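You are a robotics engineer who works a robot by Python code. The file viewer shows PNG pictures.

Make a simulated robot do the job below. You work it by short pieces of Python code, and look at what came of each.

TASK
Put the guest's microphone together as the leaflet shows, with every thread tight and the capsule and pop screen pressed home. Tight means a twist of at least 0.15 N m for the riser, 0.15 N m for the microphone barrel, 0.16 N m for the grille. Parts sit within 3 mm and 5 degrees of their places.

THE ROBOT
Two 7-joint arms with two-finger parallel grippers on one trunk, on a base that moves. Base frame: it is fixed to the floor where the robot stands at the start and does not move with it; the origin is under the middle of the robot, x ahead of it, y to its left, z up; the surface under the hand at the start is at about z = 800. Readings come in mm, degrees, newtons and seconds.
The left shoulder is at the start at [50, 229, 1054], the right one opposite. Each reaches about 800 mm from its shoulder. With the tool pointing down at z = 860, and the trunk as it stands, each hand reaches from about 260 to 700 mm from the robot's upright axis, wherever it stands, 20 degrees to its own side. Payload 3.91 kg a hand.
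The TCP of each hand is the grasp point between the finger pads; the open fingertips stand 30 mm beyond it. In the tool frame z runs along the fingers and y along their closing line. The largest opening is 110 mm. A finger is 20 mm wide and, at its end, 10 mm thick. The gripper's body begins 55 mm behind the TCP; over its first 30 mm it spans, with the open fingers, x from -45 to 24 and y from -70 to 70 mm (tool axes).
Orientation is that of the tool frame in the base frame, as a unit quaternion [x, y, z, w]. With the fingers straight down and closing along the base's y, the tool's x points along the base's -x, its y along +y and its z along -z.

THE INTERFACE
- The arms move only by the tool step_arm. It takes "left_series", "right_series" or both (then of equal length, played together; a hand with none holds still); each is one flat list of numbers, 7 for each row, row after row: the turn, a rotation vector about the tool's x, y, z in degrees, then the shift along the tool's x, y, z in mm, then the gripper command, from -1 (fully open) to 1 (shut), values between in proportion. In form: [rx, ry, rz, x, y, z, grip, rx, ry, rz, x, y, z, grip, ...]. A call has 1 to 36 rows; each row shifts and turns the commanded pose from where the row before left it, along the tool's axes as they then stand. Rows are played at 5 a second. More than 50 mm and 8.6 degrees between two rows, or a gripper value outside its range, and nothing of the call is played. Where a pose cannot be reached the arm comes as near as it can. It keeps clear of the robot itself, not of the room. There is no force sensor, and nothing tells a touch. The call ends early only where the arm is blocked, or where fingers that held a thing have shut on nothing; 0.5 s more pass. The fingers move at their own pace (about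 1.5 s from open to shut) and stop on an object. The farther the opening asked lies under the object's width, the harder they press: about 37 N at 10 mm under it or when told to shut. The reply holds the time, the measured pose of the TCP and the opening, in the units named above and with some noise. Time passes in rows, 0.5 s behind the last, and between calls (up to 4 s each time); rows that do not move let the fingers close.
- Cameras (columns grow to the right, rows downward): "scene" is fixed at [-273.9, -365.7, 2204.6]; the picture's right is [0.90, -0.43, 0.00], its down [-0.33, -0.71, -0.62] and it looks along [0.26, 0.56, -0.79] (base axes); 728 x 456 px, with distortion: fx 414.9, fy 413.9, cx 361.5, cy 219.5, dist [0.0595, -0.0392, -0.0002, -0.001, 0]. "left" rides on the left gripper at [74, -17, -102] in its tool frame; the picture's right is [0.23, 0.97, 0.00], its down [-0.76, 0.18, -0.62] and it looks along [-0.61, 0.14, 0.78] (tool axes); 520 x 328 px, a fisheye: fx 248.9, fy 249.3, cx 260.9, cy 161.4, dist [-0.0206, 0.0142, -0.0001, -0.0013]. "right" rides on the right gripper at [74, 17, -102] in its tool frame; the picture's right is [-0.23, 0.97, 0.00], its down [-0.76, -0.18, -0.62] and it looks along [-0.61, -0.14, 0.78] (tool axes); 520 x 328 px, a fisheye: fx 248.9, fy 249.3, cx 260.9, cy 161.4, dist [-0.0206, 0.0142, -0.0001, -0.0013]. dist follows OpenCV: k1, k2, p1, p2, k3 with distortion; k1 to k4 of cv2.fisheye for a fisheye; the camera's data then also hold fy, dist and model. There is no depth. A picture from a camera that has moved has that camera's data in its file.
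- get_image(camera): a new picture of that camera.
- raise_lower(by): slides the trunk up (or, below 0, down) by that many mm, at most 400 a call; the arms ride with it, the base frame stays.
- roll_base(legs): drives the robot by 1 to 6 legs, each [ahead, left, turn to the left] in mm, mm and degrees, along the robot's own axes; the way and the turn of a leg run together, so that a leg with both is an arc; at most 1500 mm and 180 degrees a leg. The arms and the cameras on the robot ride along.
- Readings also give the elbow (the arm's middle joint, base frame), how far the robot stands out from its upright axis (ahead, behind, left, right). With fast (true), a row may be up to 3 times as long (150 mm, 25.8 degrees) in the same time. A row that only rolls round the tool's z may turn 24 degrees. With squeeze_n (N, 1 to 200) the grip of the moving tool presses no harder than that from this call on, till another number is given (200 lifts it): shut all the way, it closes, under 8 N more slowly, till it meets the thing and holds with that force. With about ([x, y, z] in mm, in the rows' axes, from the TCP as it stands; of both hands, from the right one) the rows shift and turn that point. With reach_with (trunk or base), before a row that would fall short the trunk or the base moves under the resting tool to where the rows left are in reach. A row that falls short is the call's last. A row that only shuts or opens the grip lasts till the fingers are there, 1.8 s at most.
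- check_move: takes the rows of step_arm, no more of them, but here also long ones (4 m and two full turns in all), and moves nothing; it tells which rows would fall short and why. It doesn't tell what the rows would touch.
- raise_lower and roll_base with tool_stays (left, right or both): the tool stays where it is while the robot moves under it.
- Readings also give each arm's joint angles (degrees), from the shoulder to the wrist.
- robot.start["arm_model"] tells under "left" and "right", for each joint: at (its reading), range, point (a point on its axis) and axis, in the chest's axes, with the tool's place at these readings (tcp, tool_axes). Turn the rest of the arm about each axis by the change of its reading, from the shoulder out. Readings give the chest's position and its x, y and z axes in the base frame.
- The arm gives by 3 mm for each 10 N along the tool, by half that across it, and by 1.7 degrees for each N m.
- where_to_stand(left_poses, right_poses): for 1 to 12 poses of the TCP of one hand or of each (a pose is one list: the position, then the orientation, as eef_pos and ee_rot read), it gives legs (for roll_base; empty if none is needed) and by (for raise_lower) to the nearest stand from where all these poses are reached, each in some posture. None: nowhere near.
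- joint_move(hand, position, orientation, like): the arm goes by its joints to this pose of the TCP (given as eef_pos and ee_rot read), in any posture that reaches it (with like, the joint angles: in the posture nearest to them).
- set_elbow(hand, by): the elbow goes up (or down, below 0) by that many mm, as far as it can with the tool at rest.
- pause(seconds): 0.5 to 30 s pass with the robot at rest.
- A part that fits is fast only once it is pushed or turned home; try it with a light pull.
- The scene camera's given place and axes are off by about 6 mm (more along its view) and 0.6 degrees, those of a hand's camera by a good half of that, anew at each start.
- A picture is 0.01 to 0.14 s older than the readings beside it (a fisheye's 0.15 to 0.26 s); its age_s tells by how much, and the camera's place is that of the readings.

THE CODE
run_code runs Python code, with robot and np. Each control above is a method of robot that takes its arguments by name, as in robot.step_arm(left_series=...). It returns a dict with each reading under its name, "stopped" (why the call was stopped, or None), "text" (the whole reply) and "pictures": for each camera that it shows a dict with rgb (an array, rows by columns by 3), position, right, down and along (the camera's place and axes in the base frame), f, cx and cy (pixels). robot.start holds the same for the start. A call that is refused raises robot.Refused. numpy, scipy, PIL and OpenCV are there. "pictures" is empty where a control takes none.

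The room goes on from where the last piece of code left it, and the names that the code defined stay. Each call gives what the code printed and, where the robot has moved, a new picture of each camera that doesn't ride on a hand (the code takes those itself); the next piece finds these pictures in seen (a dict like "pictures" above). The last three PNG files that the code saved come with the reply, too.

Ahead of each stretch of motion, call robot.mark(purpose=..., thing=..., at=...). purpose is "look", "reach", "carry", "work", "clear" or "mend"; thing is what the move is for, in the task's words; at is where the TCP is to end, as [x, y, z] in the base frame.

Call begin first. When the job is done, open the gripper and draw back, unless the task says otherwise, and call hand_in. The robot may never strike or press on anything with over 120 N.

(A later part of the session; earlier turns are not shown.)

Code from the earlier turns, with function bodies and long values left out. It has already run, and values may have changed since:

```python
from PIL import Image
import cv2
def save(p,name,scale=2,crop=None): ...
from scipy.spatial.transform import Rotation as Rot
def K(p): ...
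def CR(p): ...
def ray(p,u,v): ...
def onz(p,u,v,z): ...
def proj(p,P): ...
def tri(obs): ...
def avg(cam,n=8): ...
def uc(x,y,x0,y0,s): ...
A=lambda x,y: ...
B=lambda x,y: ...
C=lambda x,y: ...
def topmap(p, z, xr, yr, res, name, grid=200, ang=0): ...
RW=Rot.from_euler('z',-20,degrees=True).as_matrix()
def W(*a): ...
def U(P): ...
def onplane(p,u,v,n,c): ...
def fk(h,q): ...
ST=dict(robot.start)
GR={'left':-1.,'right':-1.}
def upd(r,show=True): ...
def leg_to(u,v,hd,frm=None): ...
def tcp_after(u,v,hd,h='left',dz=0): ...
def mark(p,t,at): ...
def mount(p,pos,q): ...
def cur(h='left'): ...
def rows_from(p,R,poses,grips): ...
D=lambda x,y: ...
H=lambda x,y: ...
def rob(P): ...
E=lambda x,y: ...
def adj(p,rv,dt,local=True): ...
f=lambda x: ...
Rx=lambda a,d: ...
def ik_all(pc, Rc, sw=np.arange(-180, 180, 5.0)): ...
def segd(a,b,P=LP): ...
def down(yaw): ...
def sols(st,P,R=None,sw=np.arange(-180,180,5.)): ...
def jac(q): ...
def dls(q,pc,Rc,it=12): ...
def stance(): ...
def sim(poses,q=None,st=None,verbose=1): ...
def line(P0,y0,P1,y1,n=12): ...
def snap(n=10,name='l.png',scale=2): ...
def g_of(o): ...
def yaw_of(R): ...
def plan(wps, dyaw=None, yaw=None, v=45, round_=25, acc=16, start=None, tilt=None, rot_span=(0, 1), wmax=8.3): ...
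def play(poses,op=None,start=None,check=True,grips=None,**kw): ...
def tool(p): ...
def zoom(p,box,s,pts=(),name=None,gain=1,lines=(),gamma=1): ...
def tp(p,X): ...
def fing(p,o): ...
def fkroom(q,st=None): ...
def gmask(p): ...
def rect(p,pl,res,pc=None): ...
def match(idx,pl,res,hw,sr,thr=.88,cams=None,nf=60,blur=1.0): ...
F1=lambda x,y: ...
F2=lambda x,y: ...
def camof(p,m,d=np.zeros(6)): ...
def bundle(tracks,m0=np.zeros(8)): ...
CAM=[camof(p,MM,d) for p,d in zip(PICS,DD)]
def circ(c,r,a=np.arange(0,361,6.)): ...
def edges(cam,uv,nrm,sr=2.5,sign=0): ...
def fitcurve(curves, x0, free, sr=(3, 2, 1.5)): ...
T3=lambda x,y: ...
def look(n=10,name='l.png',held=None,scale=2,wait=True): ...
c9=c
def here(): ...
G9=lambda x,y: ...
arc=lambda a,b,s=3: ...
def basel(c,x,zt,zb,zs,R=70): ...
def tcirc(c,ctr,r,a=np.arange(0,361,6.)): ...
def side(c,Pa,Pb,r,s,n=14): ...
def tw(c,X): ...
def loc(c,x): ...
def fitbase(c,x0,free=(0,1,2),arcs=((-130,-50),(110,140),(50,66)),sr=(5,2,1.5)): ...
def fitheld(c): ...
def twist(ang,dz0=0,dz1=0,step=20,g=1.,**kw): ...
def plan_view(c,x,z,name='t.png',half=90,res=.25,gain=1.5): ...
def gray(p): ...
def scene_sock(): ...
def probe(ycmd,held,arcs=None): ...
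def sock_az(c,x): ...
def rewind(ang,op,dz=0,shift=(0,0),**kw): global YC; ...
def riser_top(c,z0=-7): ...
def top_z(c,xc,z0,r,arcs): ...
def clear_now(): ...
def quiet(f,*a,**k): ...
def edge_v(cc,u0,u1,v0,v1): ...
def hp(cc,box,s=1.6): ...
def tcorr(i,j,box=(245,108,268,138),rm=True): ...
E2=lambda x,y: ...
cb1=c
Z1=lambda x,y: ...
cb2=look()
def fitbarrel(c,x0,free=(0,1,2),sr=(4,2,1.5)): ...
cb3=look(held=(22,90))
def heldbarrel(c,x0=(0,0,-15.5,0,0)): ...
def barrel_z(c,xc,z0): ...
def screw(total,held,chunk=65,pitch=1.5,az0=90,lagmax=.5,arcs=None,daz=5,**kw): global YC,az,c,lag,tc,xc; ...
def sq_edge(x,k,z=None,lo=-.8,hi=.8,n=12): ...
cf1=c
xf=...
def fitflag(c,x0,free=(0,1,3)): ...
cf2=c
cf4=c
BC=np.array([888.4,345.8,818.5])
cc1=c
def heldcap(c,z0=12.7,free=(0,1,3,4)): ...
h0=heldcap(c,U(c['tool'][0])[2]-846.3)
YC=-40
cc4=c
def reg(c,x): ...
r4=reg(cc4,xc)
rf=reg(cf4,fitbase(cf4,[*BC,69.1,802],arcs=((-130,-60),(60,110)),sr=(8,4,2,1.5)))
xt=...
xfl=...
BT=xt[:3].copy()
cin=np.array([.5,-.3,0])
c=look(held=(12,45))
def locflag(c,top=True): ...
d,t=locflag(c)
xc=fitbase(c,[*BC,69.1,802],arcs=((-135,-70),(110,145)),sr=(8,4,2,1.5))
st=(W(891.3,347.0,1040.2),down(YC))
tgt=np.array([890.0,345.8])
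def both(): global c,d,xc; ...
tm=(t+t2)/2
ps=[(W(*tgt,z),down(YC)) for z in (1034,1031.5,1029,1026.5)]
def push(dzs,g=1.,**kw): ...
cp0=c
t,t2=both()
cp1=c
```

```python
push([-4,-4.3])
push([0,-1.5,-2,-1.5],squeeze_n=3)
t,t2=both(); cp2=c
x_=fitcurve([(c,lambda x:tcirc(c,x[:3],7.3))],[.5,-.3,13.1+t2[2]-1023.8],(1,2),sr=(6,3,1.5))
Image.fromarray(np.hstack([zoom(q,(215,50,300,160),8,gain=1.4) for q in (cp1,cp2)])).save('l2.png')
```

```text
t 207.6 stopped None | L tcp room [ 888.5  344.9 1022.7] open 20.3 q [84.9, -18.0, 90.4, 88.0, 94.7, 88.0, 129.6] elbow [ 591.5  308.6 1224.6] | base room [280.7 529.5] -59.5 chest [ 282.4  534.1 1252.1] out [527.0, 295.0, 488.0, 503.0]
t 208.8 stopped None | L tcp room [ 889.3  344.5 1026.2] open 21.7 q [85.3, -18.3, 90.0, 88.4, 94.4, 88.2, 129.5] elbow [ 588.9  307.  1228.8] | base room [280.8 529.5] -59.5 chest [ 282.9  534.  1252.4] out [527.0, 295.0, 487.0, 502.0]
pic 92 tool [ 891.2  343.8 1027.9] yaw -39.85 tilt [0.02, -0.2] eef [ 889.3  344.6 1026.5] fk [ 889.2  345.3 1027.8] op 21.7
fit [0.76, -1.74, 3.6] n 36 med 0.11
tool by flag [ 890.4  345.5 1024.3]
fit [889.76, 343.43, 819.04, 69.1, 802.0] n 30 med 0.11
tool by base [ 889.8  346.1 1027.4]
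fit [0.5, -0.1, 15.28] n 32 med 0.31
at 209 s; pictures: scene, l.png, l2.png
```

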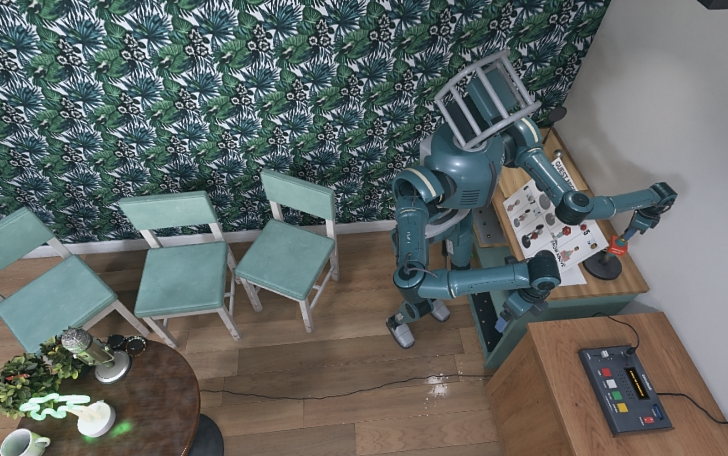

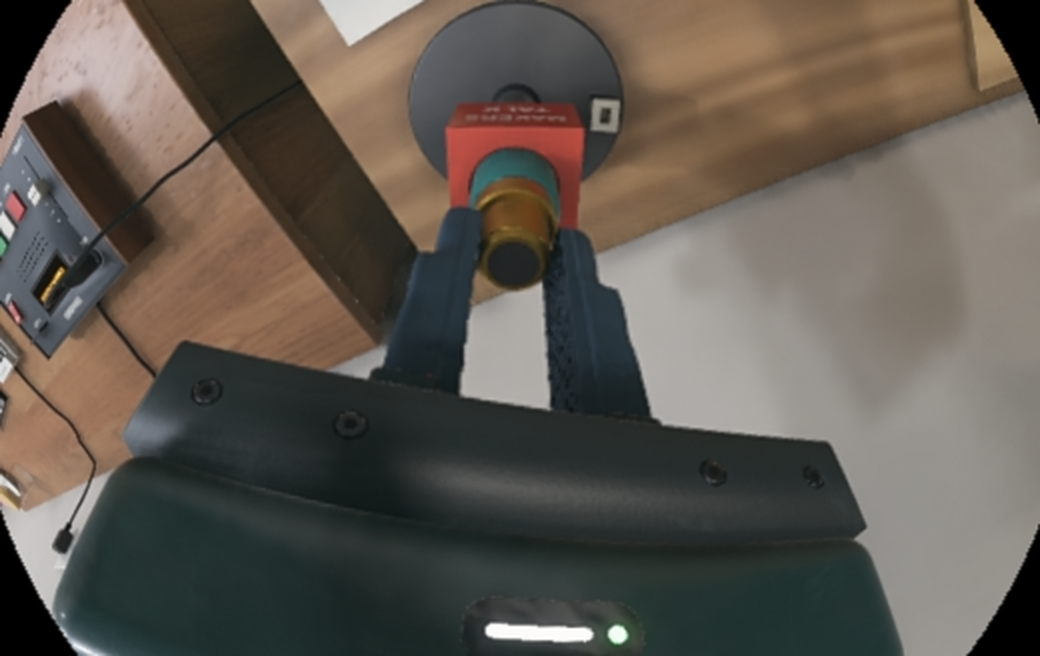

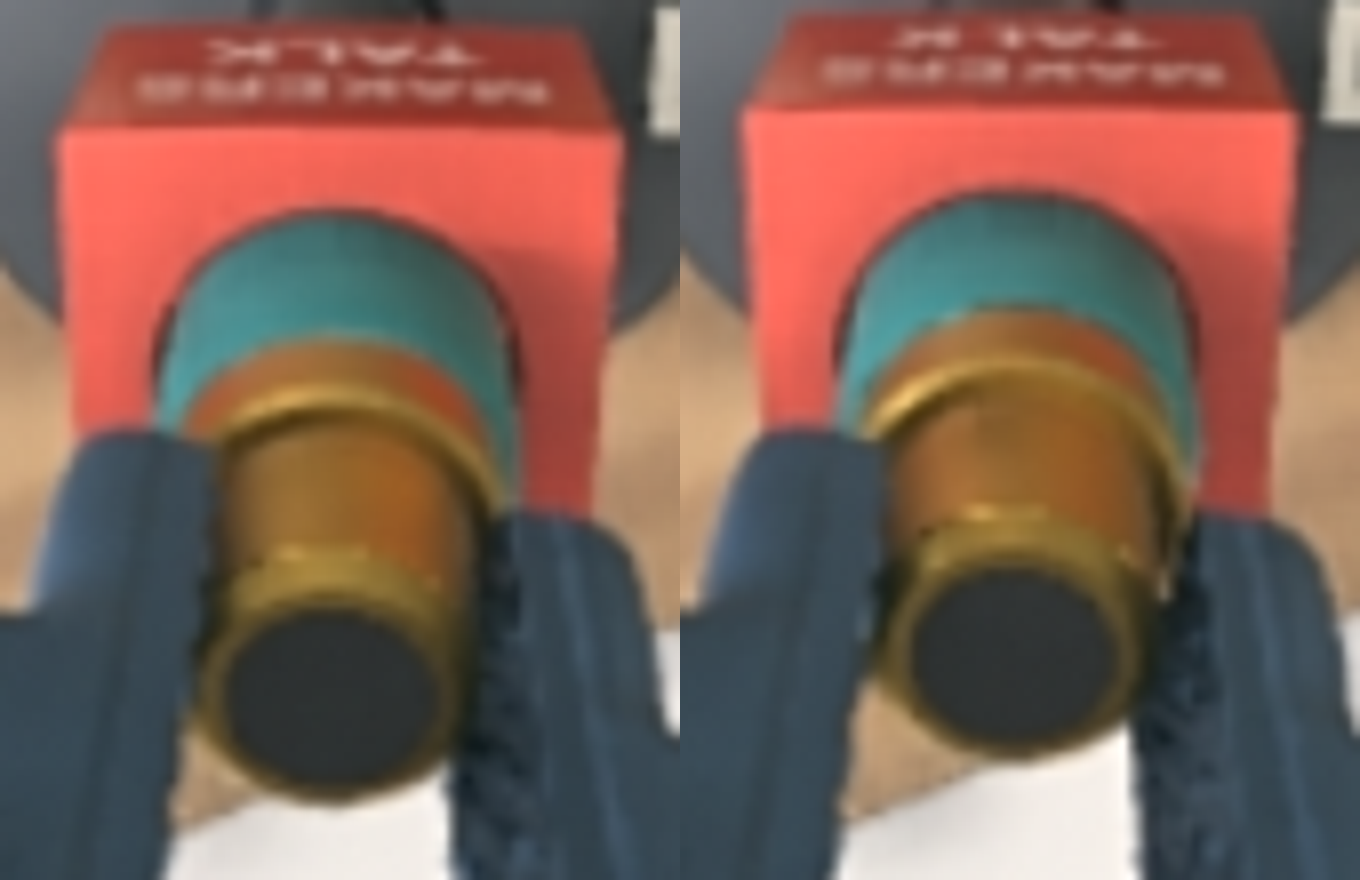

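```python
def disc(x,a=np.arange(0,361,6.)):
    a=np.radians(a); ph=np.radians(x[3]); e=np.array([np.cos(ph),np.sin(ph),0])
    return (np.array(x[:3])+x[4]*(np.cos(a)[:,None]*e+np.sin(a)[:,None]*[0,0,1]))@RW.T
def sph(c,ctr,r,a=np.arange(0,361,8.)):
    C_=W(np.array(ctr[:3],float)); d=c['position']-C_; L=np.linalg.norm(d); d/=L; e1=np.cross([0,0,1],d); e1/=np.linalg.norm(e1); e2=np.cross(d,e1); a=np.radians(a)
    return C_+d*r*r/L+r*np.sqrt(1-(r/L)**2)*(np.cos(a)[:,None]*e1+np.sin(a)[:,None]*e2)
X,e=tri([(cb1,*H(541,272)),(cf1,*H(797,316)),(cc1,*H(843,403)),(c9,*uc(205,632,420,0,8))]); print(U(X),e)
xg=fitcurve([(q,lambda x,q=q:sph(q,x,x[3],arc(-15,195,8))) for q in (cb1,cf1,cc1,c9)],[*U(X),25],range(4),sr=(4,3,2,1.5))
X,e=tri([(cb1,*H(739,254)),(cf1,*H(872,160)),(cc1,*H(974,302)),(cf2,*H(963,249)),(cb3,*H(791,374))]); print('sleeve top',U(X),e)
X2,e=tri([(cb1,*H(709,213)),(cf1,*H(820,124)),(cc1,*H(929,257)),(cf2,*H(891,188)),(cb3,*H(753,305))]); print('sleeve bottom',U(X2),e)
xp=fitcurve([(CAM[3],disc),(CAM[2],disc),(cb1,lambda x:disc(x,arc(130,330,5)))],[*U(X)[:2],1002,0,38],range(5),sr=(8,6,4,2,1.5))
ims=[zoom(q,bx,7,gain=1.5,lines=[proj(q,sph(q,xg,xg[3])),proj(q,circ([*xg[:2],813.5],18))]) for q,bx in((cb1,(235,95,305,165)),(cf1,(362,115,432,185)),(cc1,(385,160,455,230)))]
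ims2=[cv2.resize(zoom(q,bx,5,gain=1.5,lines=[proj(q,disc(xp))]),(490,700)) for q,bx in((cb1,(385,155,490,305)),(CAM[3],(435,45,484,115)),(CAM[2],(471,110,520,180)))]
Image.fromarray(np.vstack([np.hstack(ims),np.hstack(ims2)])).save('l2.png')
```

```text
[936.1 924.4 844.1] [0.8, 0.8, 0.5, 1.4]
fit [934.78, 926.71, 843.1, 24.45] n 89 med 0.46
sleeve top [ 903.9 1023.8  874.3] [1.7, 0.8, 0.3, 1.3, 0.2]
sleeve bottom [ 904.3 1023.3  829.2] [3.2, 1.1, 1.6, 2.3, 1.8]
fit [902.61, 1022.93, 1001.06, -0.77, 42.69] n 141 med 0.19
at 209 s; pictures: l2.png
```

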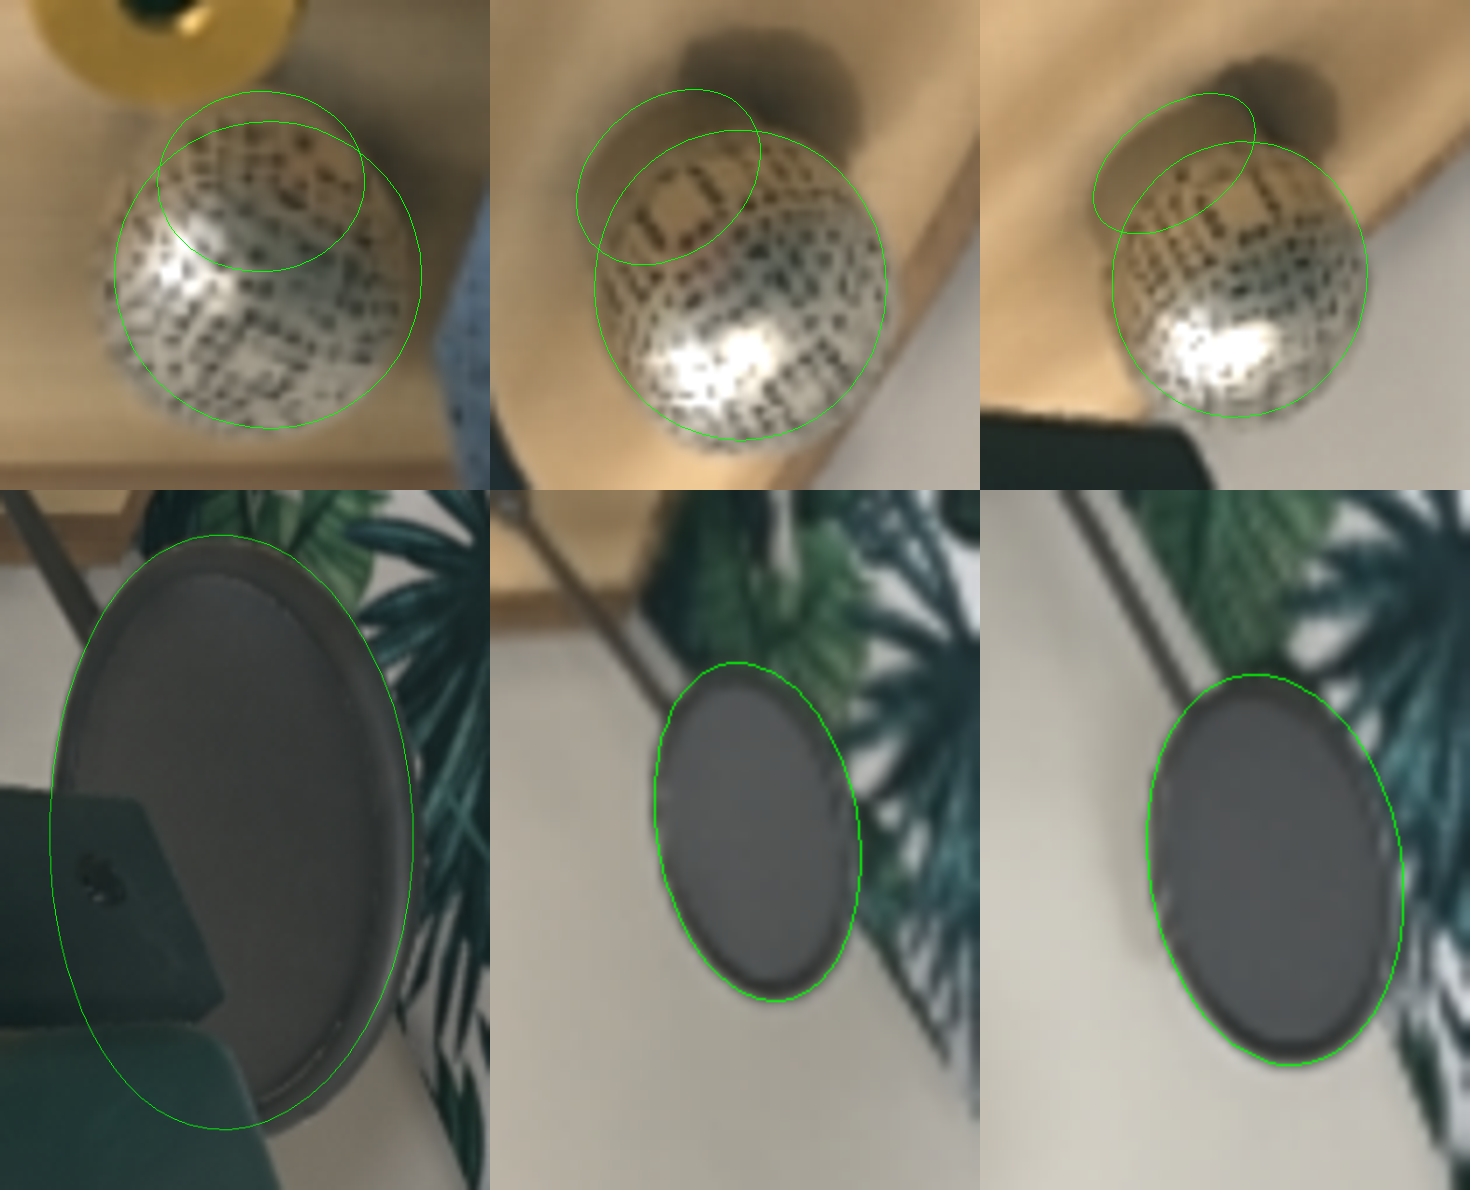

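```python
mark('reach','grille',W(935.5,924.5,857))
st=(W(889.5,344.6,1028),Rot.from_rotvec(W(0,-.05,0),degrees=True)*down(-39.8))
ps=plan([(889.5,345,1095),(890,700,1050),(934,918,1010),(935.5,923,930)],start=st,yaw=-5,round_=35,rot_span=(0.15,.75)); q=sim(ps)
ex=line((935.5,923,930),-5,(935.5,924.5,857),-5,4); sim(ex,q)
t=robot.check_move(left_series=rows_from(*st,ps+ex,[g_of(66)]*(len(ps)+4)))['text']; print(t); assert 'every row' in t
play([st]+ps,start=st,grips=[g_of(36)]+[g_of(74)]*len(ps),squeeze_n=25); YC=-5
c=look(); cg1=c
zoom(c,(200,40,320,150),9,name='l2.png',gain=1.4,lines=[proj(c,sph(c,(935.8,924.5,845),25.5))])
```

```text
sim end [935.5 923.  930. ] q [ 71.4  65.7 122.2  59.4  88.9  73.2 107.5] elbow [ 807.4  665.2 1206.5] minclear 77 maxstep 8.9 err 0.1
sim end [935.5 924.5 857. ] q [ 48.7  65.9 145.4  48.6  91.1  67.3 112. ] elbow [ 792.3  687.1 1163.3] minclear 42 maxstep 11.7 err 0.0
every row is in reach
t 214.0 stopped None | L tcp room [935.4 923.4 932. ] open 74.5 q [74.0, 66.5, 121.4, 59.6, 87.1, 72.5, 107.3] elbow [ 805.3  666.8 1212.6] | base room [280.8 529.5] -59.5 chest [ 282.7  533.9 1252.4] out [527.0, 295.0, 812.0, 503.0]
  rows 20 miss [-0.1  0.4  2. ] [-0.2 -0.1  0. ]
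pic 93 tool [934.7 923.8 932.2] yaw -4.84 tilt [-0.09, -0.11] eef [935.3 923.6 931.9] fk [934.1 924.7 932.9] op 74.5
at 215 s; pictures: scene, l.png, l2.png
```

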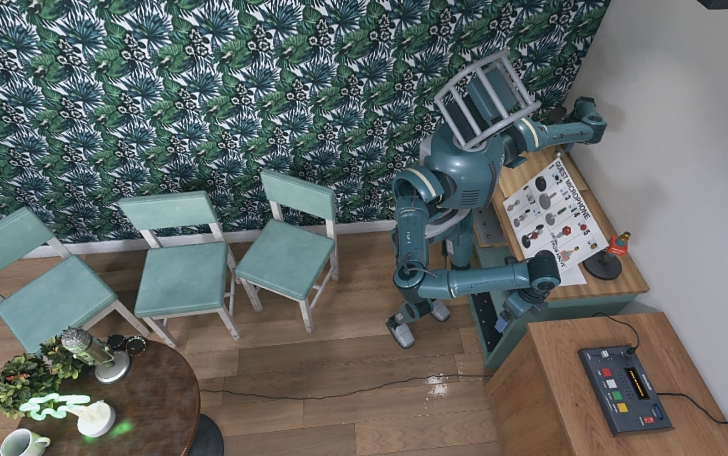

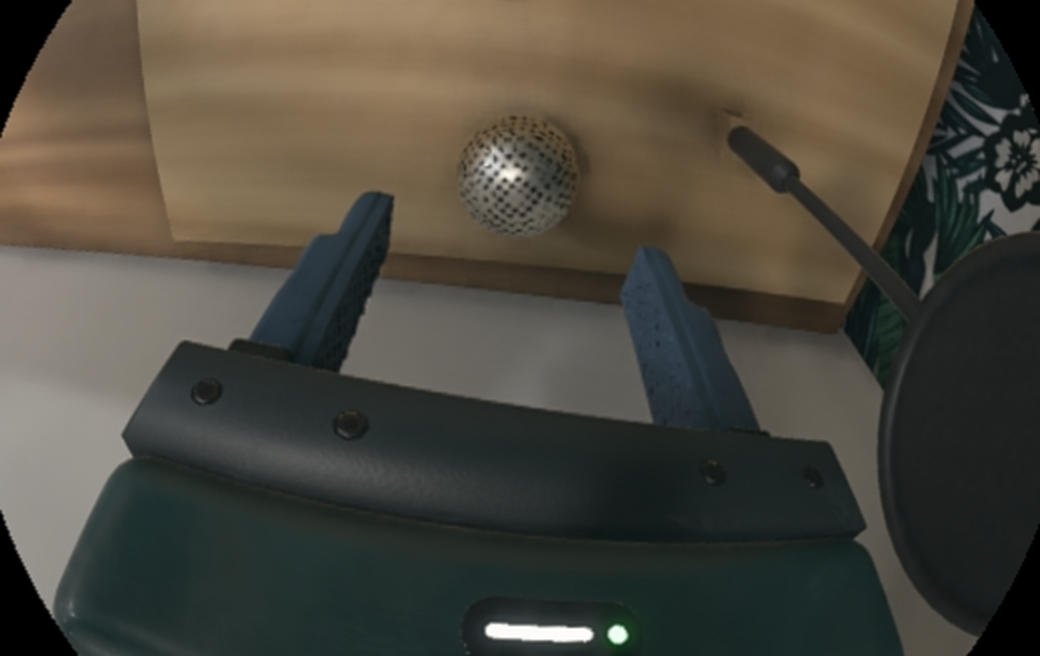

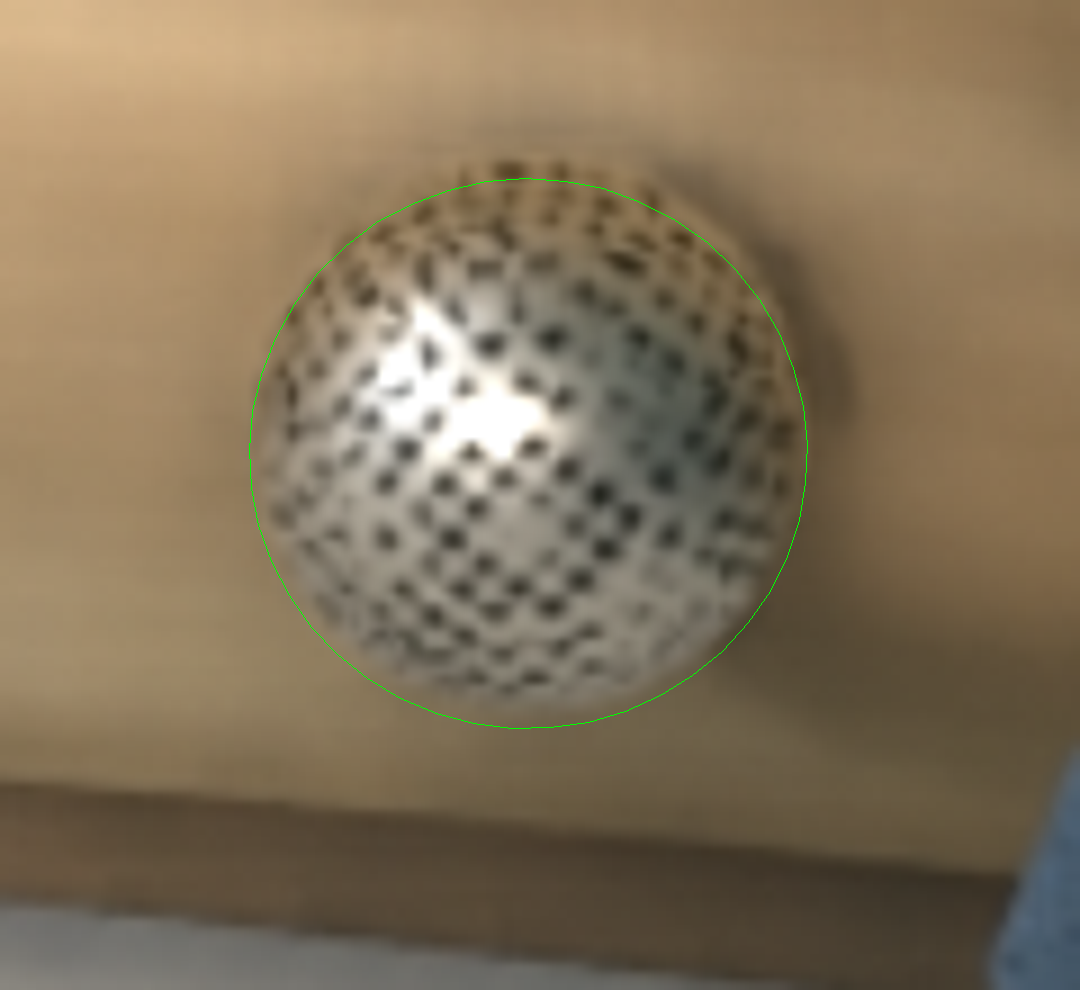

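```python
upd(robot.set_elbow(hand='left',by=40))
st=(cg1['tool'][0],down(YC+.1))
ps=plan([(934.3,923.8,872)],start=st,v=18,acc=8); sim(ps); play(ps,start=st)
c=look(); cg2=c
zoom(c,(195,65,320,180),9,name='l2.png',gain=1.5,lines=[proj(c,sph(c,(934.3,923.8,845),25.5))])
Image.fromarray(np.hstack([zoom(cf2,(385,150,455,235),10,gain=1.6),zoom(cb2,(235,135,305,220),10,gain=1.6)])).save('l0.png')
```

```text
t 215.6 stopped None | L tcp room [935.3 923.5 931.9] open 74.5 q [88.8, 70.0, 119.9, 59.4, 74.9, 65.4, 108.5] elbow [ 808.6  678.  1242.2] | base room [280.8 529.5] -59.5 chest [ 280.6  533.7 1254.6] out [527.0, 295.0, 812.0, 503.0]
sim end [934.3 923.8 872. ] q [ 76.2  76.4 146.7  50.6  61.7  55.6 114.8] elbow [ 793.7  712.8 1223.5] minclear 100 maxstep 7.6 err 0.1
t 216.9 stopped None | L tcp room [934.  923.5 870.8] open 74.5 q [75.7, 76.7, 147.7, 50.9, 61.6, 55.2, 114.4] elbow [ 795.9  714.9 1223.9] | base room [280.8 529.5] -59.5 chest [ 280.7  533.7 1254.6] out [527.0, 295.0, 812.0, 503.0]
  rows 5 miss [-0.3 -0.3 -1.2] [-0.1 -0.  -0.1]
pic 94 tool [934.3 923.1 870.2] yaw -4.87 tilt [-0.13, -0.11] eef [933.8 923.8 871. ] fk [931.6 924.5 869.6] op 74.5
at 217 s; pictures: scene, l.png, l2.png, l0.png
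```

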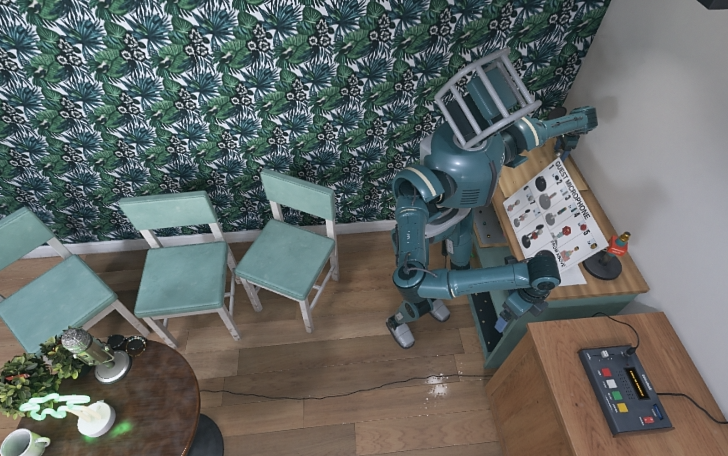

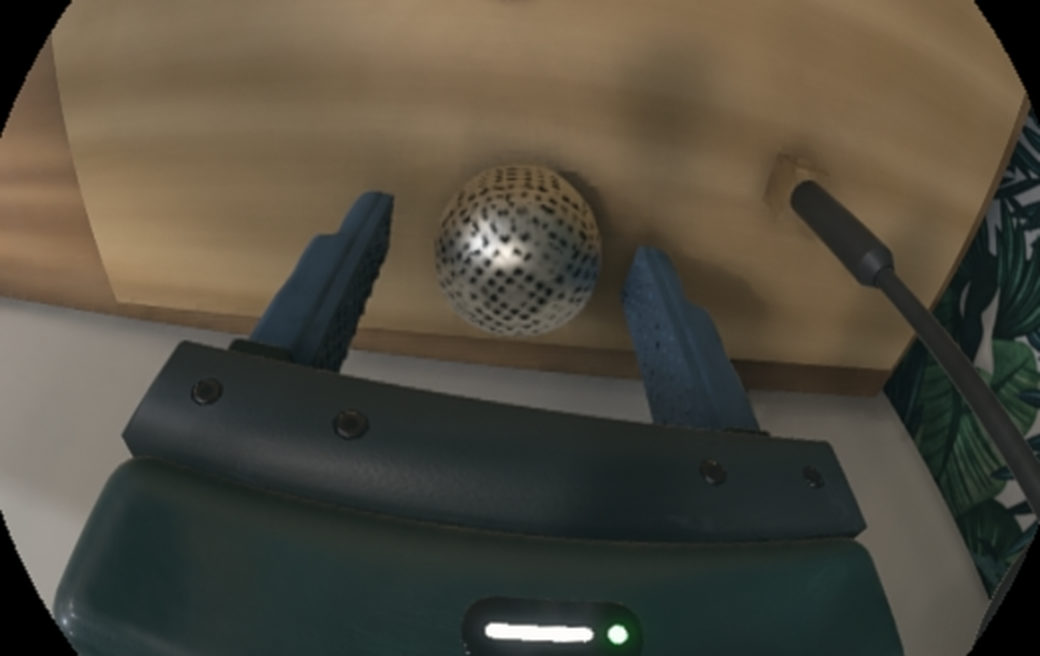

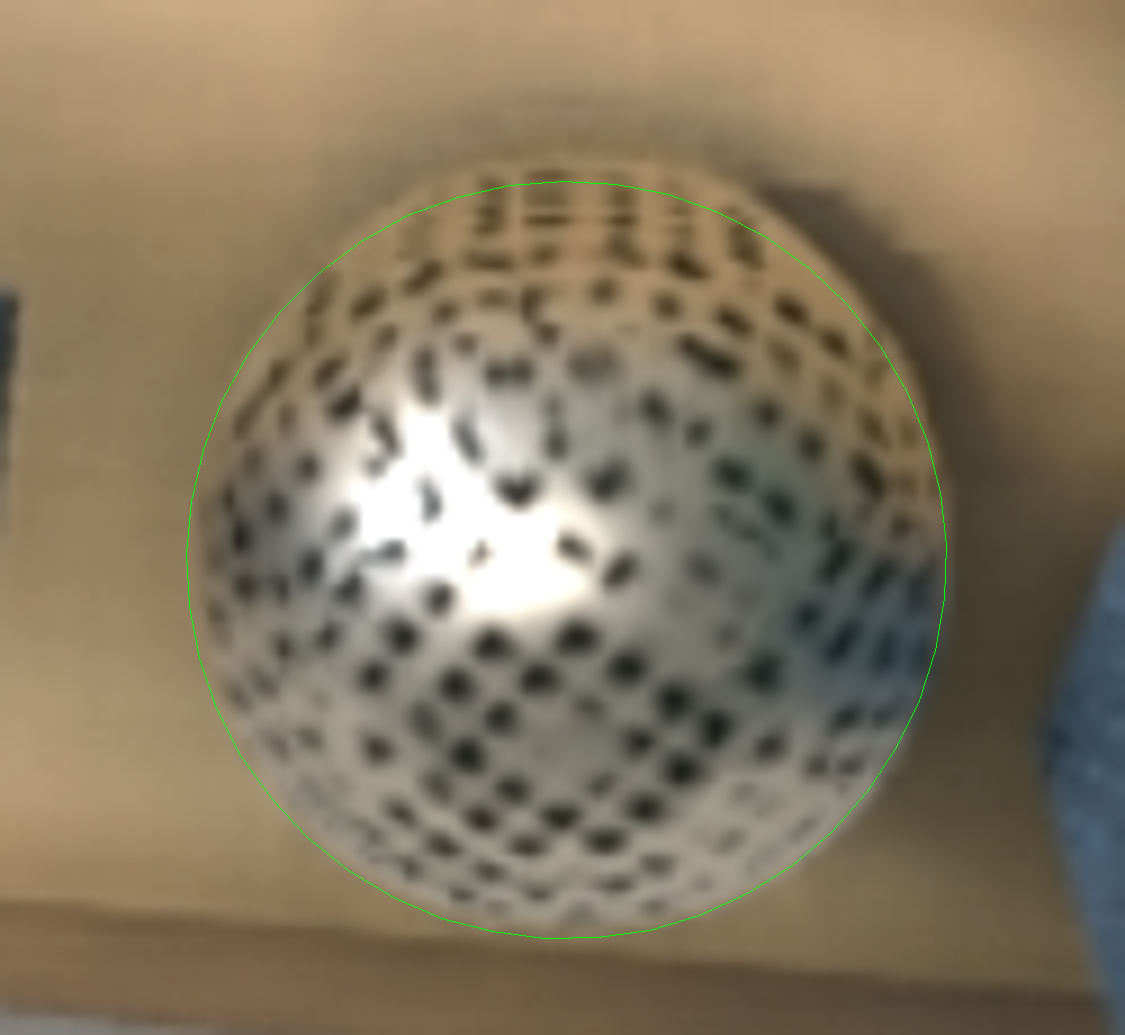

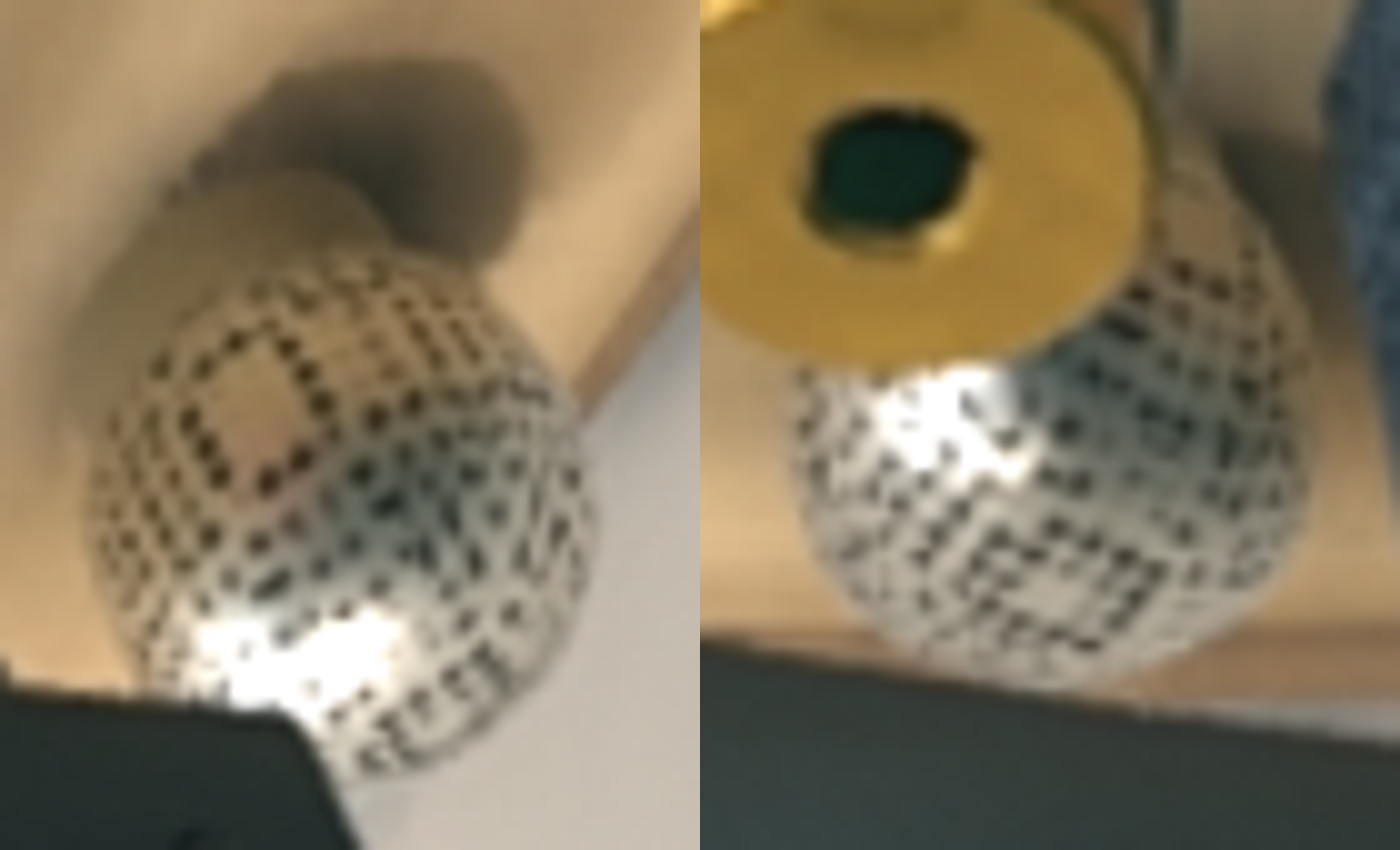

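```python
X,e=tri([(cg2,*uc(568,747,195,65,9)),(cf2,*uc(440,712,385,150,10)),(cb2,*uc(365,590,235,135,10)),(cb1,*uc(255,365,235,95,7)),(cf1,*uc(313,378,362,115,7)),(cg1,*uc(525,535,200,40,9))]); print('pole',U(X),e); zp=X[2]
print(U(onz(cg2,*uc(568,747,195,65,9),zp)))
X,e=tri([(cf2,*uc(257,405,385,150,10)),(cf1,*uc(185,205,362,115,7)),(cc1,*uc(257,200,385,160,7))]); print('side patch',U(X),e)
def ell(c,x,a):
    # spheroid outline: x = centre, r_xy, r_z
    k=x[3]/x[4]; C_=W(np.array(x[:3],float)); q={'position':C_+(c['position']-C_)*[1,1,k]}
    return C_+(sph(q,x,x[3],a)-C_)*[1,1,1/k]
xe=fitcurve([(cg2,lambda x:ell(cg2,x,arc(-10,270,5))),(cg1,lambda x:ell(cg1,x,arc(20,260,8))),(cf2,lambda x:ell(cf2,x,arc(80,215,6))),(cb2,lambda x:ell(cb2,x,arc(0,200,8)))],[934,924,844,25,26.5],range(5),sr=(2,1.5,1.2))
xe2=fitcurve([(cg2,lambda x:ell(cg2,x,arc(-10,270,5)))],xe,(0,1),sr=(1.5,1.2)); print(xe2[:3]-U(cg2['tool'][0]))
Image.fromarray(np.hstack([zoom(cg2,(205,75,315,180),7,gain=1.5,lines=[proj(cg2,ell(cg2,xe2,arc(0,360)))]),zoom(cf2,(375,140,465,245),7,gain=1.5,lines=[proj(cf2,ell(cf2,xe,arc(0,360))),proj(cf2,circ([*xe[:2],813.5],18))])])).save('l2.png')
```

```text
pole [936.7 924.6 865. ] [1.0, 1.7, 1.1, 0.6, 1.4, 1.4]
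[935.6 924.3 865. ]
side patch [915.8 937.4 842.3] [0.8, 0.6, 0.1]
fit [932.96, 924.34, 845.44, 24.94, 27.68] n 99 med 0.33
fit [932.87, 924.38, 845.44, 24.94, 27.68] n 49 med 0.27
[ -1.4   1.3 -24.8]
at 217 s; pictures: l2.png
```

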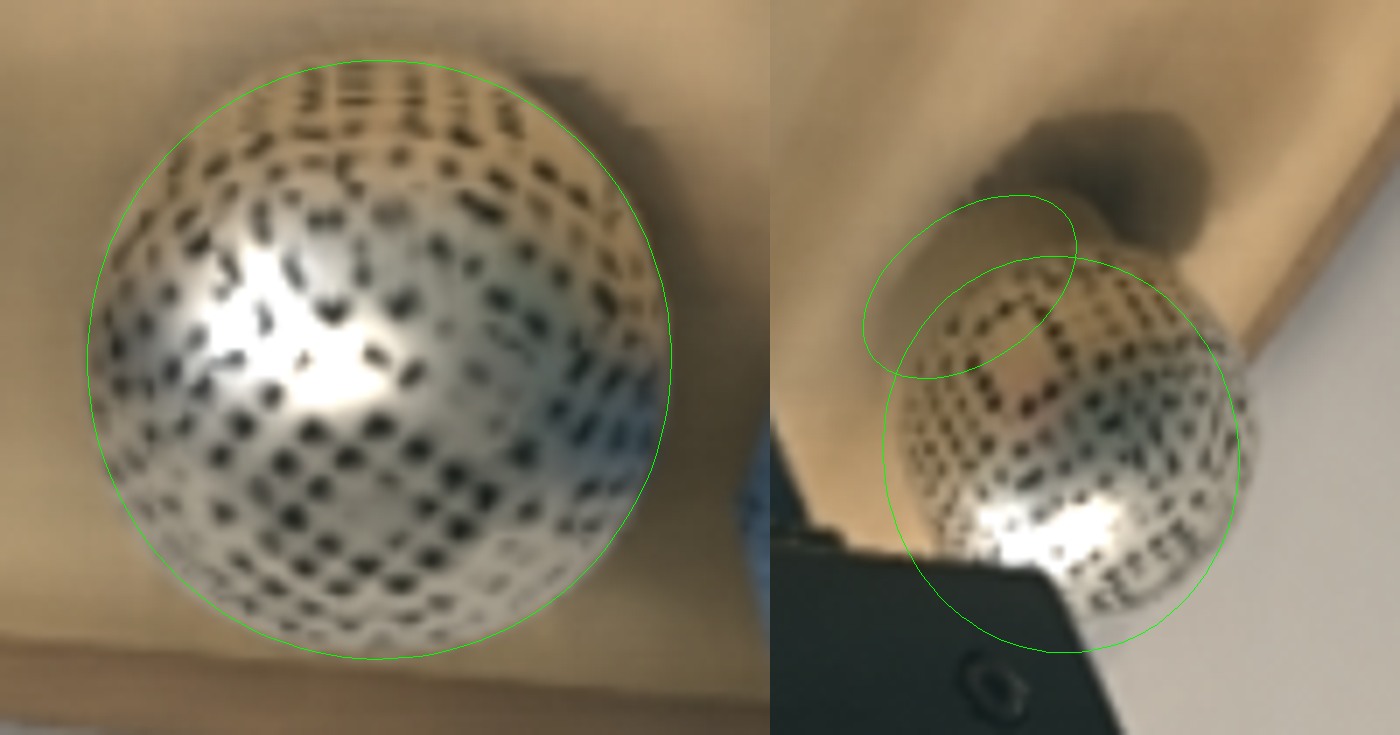

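```python
st=(cg2['tool'][0],down(-4.9)); YC=-4.9
ps=plan([(935.3,924.4,854.5)],start=st,v=8,acc=5)
play(ps,start=st,grips=[g_of(62)]*len(ps))
c=look(); cg3=c
def fitball(c,x0,free=(0,1),a=arc(-10,270,5),sr=(2.5,1.5,1.2)): return fitcurve([(c,lambda x:ell(c,x,a))],x0,free,sr=sr)
xg2=fitball(cg2,[935.4,924.4,841,25.6,28.4],(0,1,3,4),sr=(1.5,1.2))
xg3=fitball(c,xg2,(0,1,2)); print(xg3[:3]-U(c['tool'][0]))
zoom(c,(195,75,320,200),8,name='l2.png',gain=1.5,lines=[proj(c,ell(c,xg3,arc(0,360)))],pts=proj(c,W(xg3[0],xg3[1],xg3[2]+24.5)))
```

```text
t 218.4 stopped None | L tcp room [935.1 924.5 853.2] open 61.5 q [104.3, 88.5, 147.8, 47.2, 25.1, 46.0, 127.9] elbow [ 771.7  761.1 1238. ] | base room [280.7 529.5] -59.5 chest [ 280.5  533.8 1254.8] out [527.0, 295.0, 813.0, 503.0]
  rows 3 miss [-0.2  0.1 -1.3] [ 0.1  0.  -0.1]
pic 95 tool [935.5 923.1 854.5] yaw -4.89 tilt [0.04, -0.05] eef [935.2 924.5 853.4] fk [933.2 925.1 852.9] op 61.5
fit [935.46, 924.71, 841.0, 25.83, 28.47] n 48 med 0.23
fit [934.93, 923.7, 841.81, 25.83, 28.47] n 44 med 0.36
[ -0.5   0.6 -12.7]
at 219 s; pictures: scene, l.png, l2.png
```

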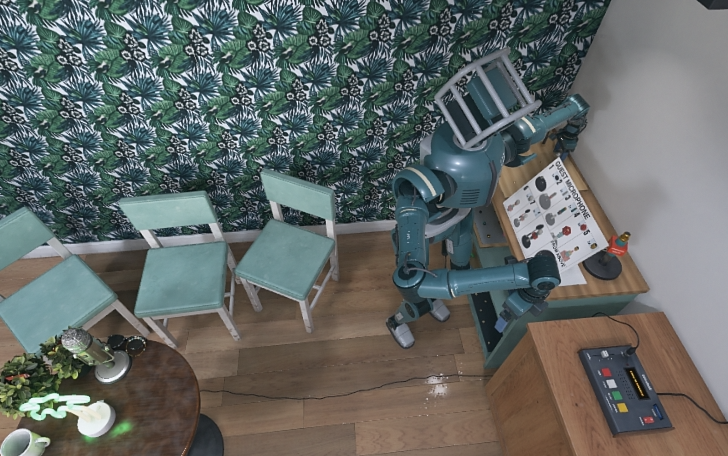

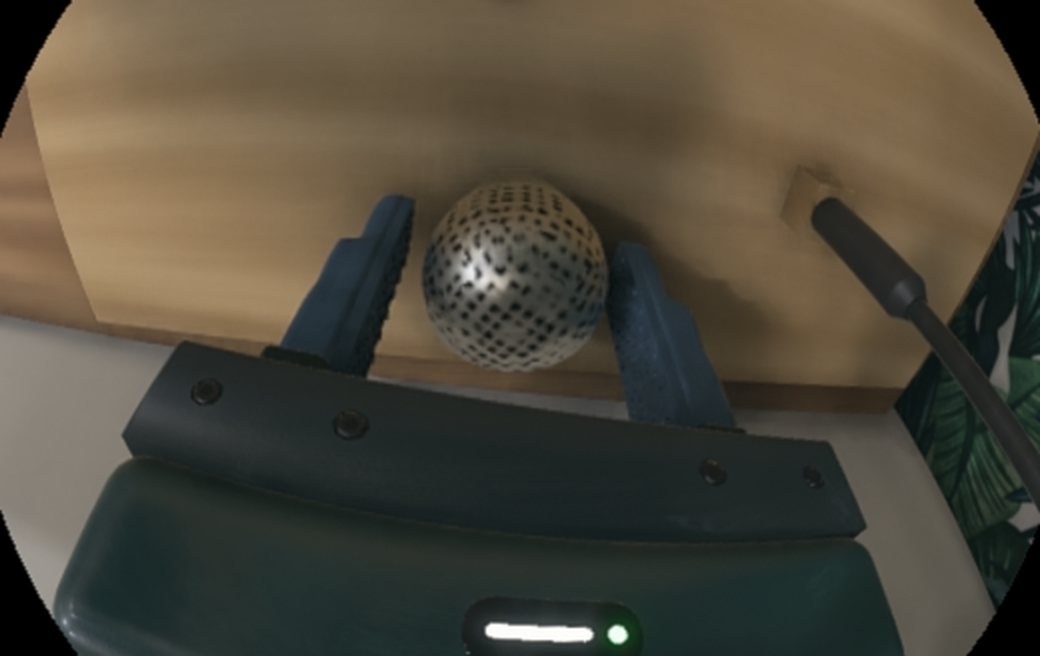

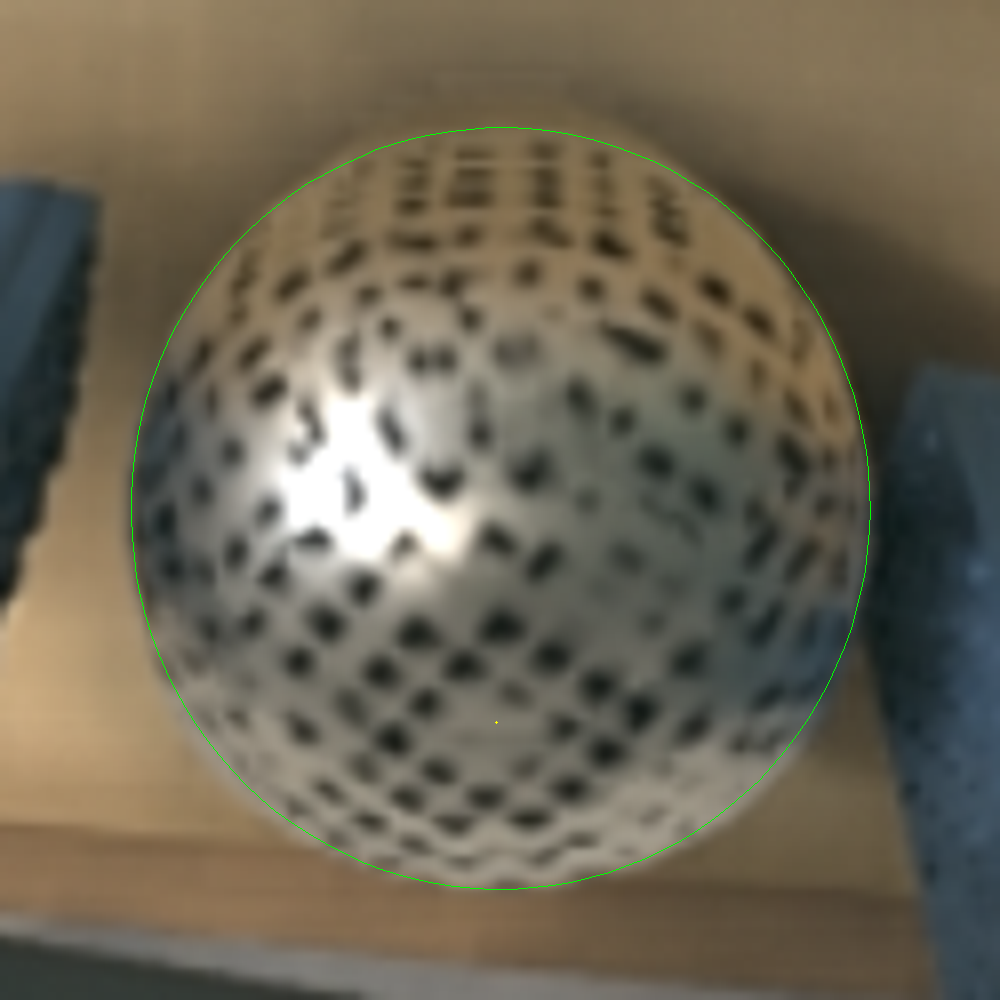

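```python
upd(robot.step_arm(left_series=[0,0,0,0,.5,0,1],squeeze_n=25)); GR['left']=1.
c=look(held=(28,45),wait=False); cg4=c; assert 47<ST['left_opening']<54
mark('carry','grille',W(889.5,345.7,1020))
st=(W(935.2,924.5,853.8),down(YC))
ps=plan([(934,922,1000),(892,700,1085),(889.3,345.3,1115)],start=st,round_=35); sim(ps,verbose=2)
print(robot.check_move(left_series=rows_from(*st,ps,[1]*len(ps)))['text'])
```

```text
t 219.9 stopped None | L tcp room [935.4 925.1 853.4] open 49.3 q [104.7, 88.7, 147.8, 46.9, 24.6, 46.2, 128.1] elbow [ 773.3  762.6 1240.9] | base room [280.8 529.5] -59.5 chest [ 280.7  533.8 1254.8] out [527.0, 295.0, 813.0, 503.0]
pic 96 tool [936.8 923.9 852.4] yaw -4.84 tilt [-0.04, -0.13] eef [935.4 925.1 853.4] fk [933.2 925.4 852.8] op 49.3
[935.1 924.2 869.6] [102.3  83.6 139.4  49.7  39.1  49.  122.1] [ 782.5  742.8 1244.5] 123
[934.8 923.7 901.1] [104.7  77.3 124.7  54.9  53.8  54.2 115.5] [ 794.2  716.1 1257. ] 130
[934.3 922.1 944.8] [108.4  71.4 111.   60.4  63.2  60.7 111. ] [ 802.   690.6 1273.6] 143
[932.5 913.7 983.6] [111.2  66.1 101.9  65.9  67.8  65.8 108.4] [ 806.2  666.9 1289.9] 156
[ 927.6  887.9 1010. ] [113.1  59.2  97.6  73.8  69.8  67.6 106.4] [ 808.3  633.9 1308. ] 169
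[ 920.3  849.8 1027.5] [114.2  51.1  96.4  82.8  70.5  67.5 105.5] [ 805.4  594.1 1326.2] 172
[ 912.6  809.1 1043.2] [114.9  43.   96.   90.7  70.9  67.4 105.7] [ 796.7  554.2 1342.5] 141
[ 905.   768.4 1058.8] [115.3  35.   95.9  97.3  70.8  67.7 107.2] [ 782.4  515.9 1356.5] 117
[ 897.9  727.3 1073.4] [115.5  27.2  96.1 102.6  70.5  68.4 109.8] [ 763.3  479.5 1367.6] 101
[ 893.2  685.1 1084.1] [115.2  19.6  97.  106.2  70.3  69.3 113.8] [ 740.9  446.  1374.1] 97
[ 891.7  641.5 1089.8] [114.4  12.7  98.6 108.1  70.5  70.1 119.1] [ 717.   416.3 1375.4] 98
[ 891.2  597.4 1093.7] [113.6   6.2 100.3 108.5  70.8  71.2 125.3] [ 692.2  390.9 1373.9] 100
[ 890.9  553.2 1097.4] [112.7   0.3 101.8 107.6  71.   72.6 132. ] [ 667.5  370.1 1370.8] 102
[ 890.5  509.  1101.2] [112.   -4.9 103.1 105.5  71.1  74.2 139.1] [ 644.5  353.8 1366.7] 104
[ 890.2  464.9 1104.9] [111.2  -9.2 104.2 102.2  71.2  75.9 146.5] [ 624.3  341.5 1361.8] 106
[ 889.9  420.7 1108.6] [110.3 -12.6 105.   97.8  71.3  77.6 154.1] [ 608.3  332.8 1356.5] 108
[ 889.6  383.  1111.8] [109.6 -14.7 105.5  93.   71.3  79.2 160.7] [ 598.4  327.5 1351.8] 110
[ 889.4  357.9 1113.9] [109.  -15.7 105.8  89.3  71.3  80.2 165.1] [ 593.9  324.9 1348.5] 111
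[ 889.3  345.3 1115. ] [108.7 -16.  105.9  87.3  71.3  80.8 167.3] [ 592.4  323.9 1346.9] 111
sim end [ 889.3  345.3 1115. ] q [108.7 -16.  105.9  87.3  71.3  80.8 167.3] elbow [ 592.4  323.9 1346.9] minclear 97 maxstep 14.7 err 0.1
every row is in reach
at 220 s; pictures: scene, l.png
```

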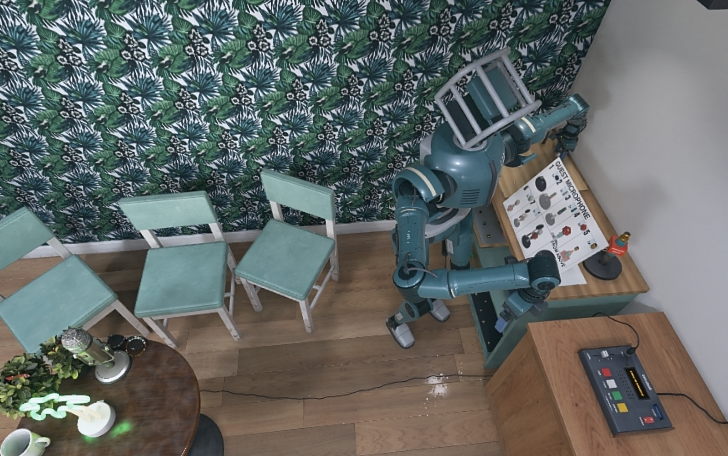

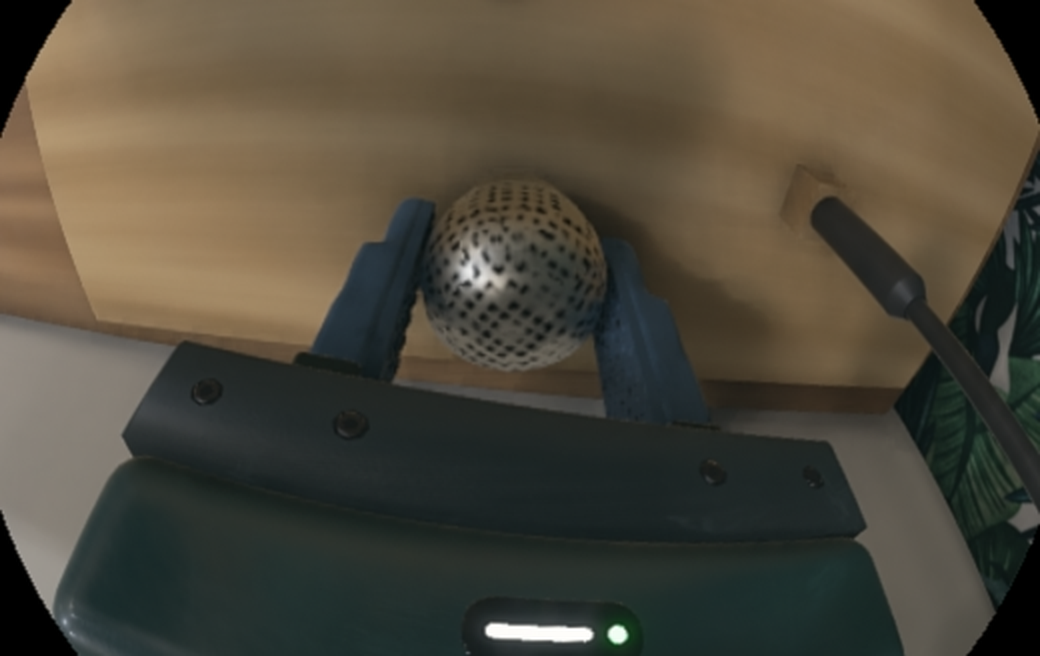

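```python
ps=plan([(934,922,1000),(892,700,1085),(889.3,345.3,1112)],start=st,round_=35,yaw=-7,rot_span=(.3,.9)); ps=[(W(935.2,924.5,858),down(YC))]+ps
play(ps,start=st); YC=-7
c=look(held=(28,45)); cg5=c
def tell(c,x,a): return ell(c,[*U(tw(c,x[:3])),x[3],x[4]],a)
hg=fitcurve([(c,lambda x:tell(c,x,arc(20,160,5))),(c,lambda x:tell(c,x,arc(200,335,5)))],[0,0,12.5,25.3,27],(0,1,3,4))
xc=fitbase(c,[*BC,69.1,802],arcs=((-135,-70),(110,145)),sr=(8,4,2,1.5)); print(sock_az(c,xc)); st=loc(c,xc)
d,t=locflag(c)
Image.fromarray(np.hstack([zoom(c,(195,0,320,200),6,gain=1.3,lines=[proj(c,tell(c,hg,arc(0,360))),proj(c,tcirc(c,[hg[0],hg[1],40.5],18)),proj(c,circ([xc[0]+.9,xc[1],1010.7+xc[2]-818.5],7.3))]),zoom(cg4,(195,0,320,200),6,gain=1.6,lines=[proj(c,tell(c,hg,arc(0,360)))])])).save('l2.png')
```

```text
t 224.3 stopped None | L tcp room [ 886.8  344.6 1111.3] open 49.3 q [110.7, -16.0, 109.1, 88.5, 69.3, 78.3, 165.7] elbow [ 593.8  327.5 1355.1] | base room [280.7 529.5] -59.5 chest [ 280.7  533.7 1254.7] out [528.0, 295.0, 479.0, 504.0]
  rows 20 miss [-2.5 -0.7 -0.7] [0.1 0.1 0.2]
pic 97 tool [ 887.3  344.7 1112.1] yaw -6.83 tilt [-0.02, 0.06] eef [ 886.9  345.2 1111.4] fk [ 884.9  346.6 1110.8] op 49.3
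fit [-0.23, 0.24, 12.5, 26.64, 25.55] n 52 med 0.3
fit [888.04, 342.42, 818.13, 69.1, 802.0] n 32 med 0.09
(None, 26)
tool by base [ 887.7  348.1 1112.5]
fit [-3.08, -4.55, 11.42] n 35 med 0.1
tool by flag [ 890.4  349.2 1100.7]
at 225 s; pictures: scene, l.png, l2.png
```

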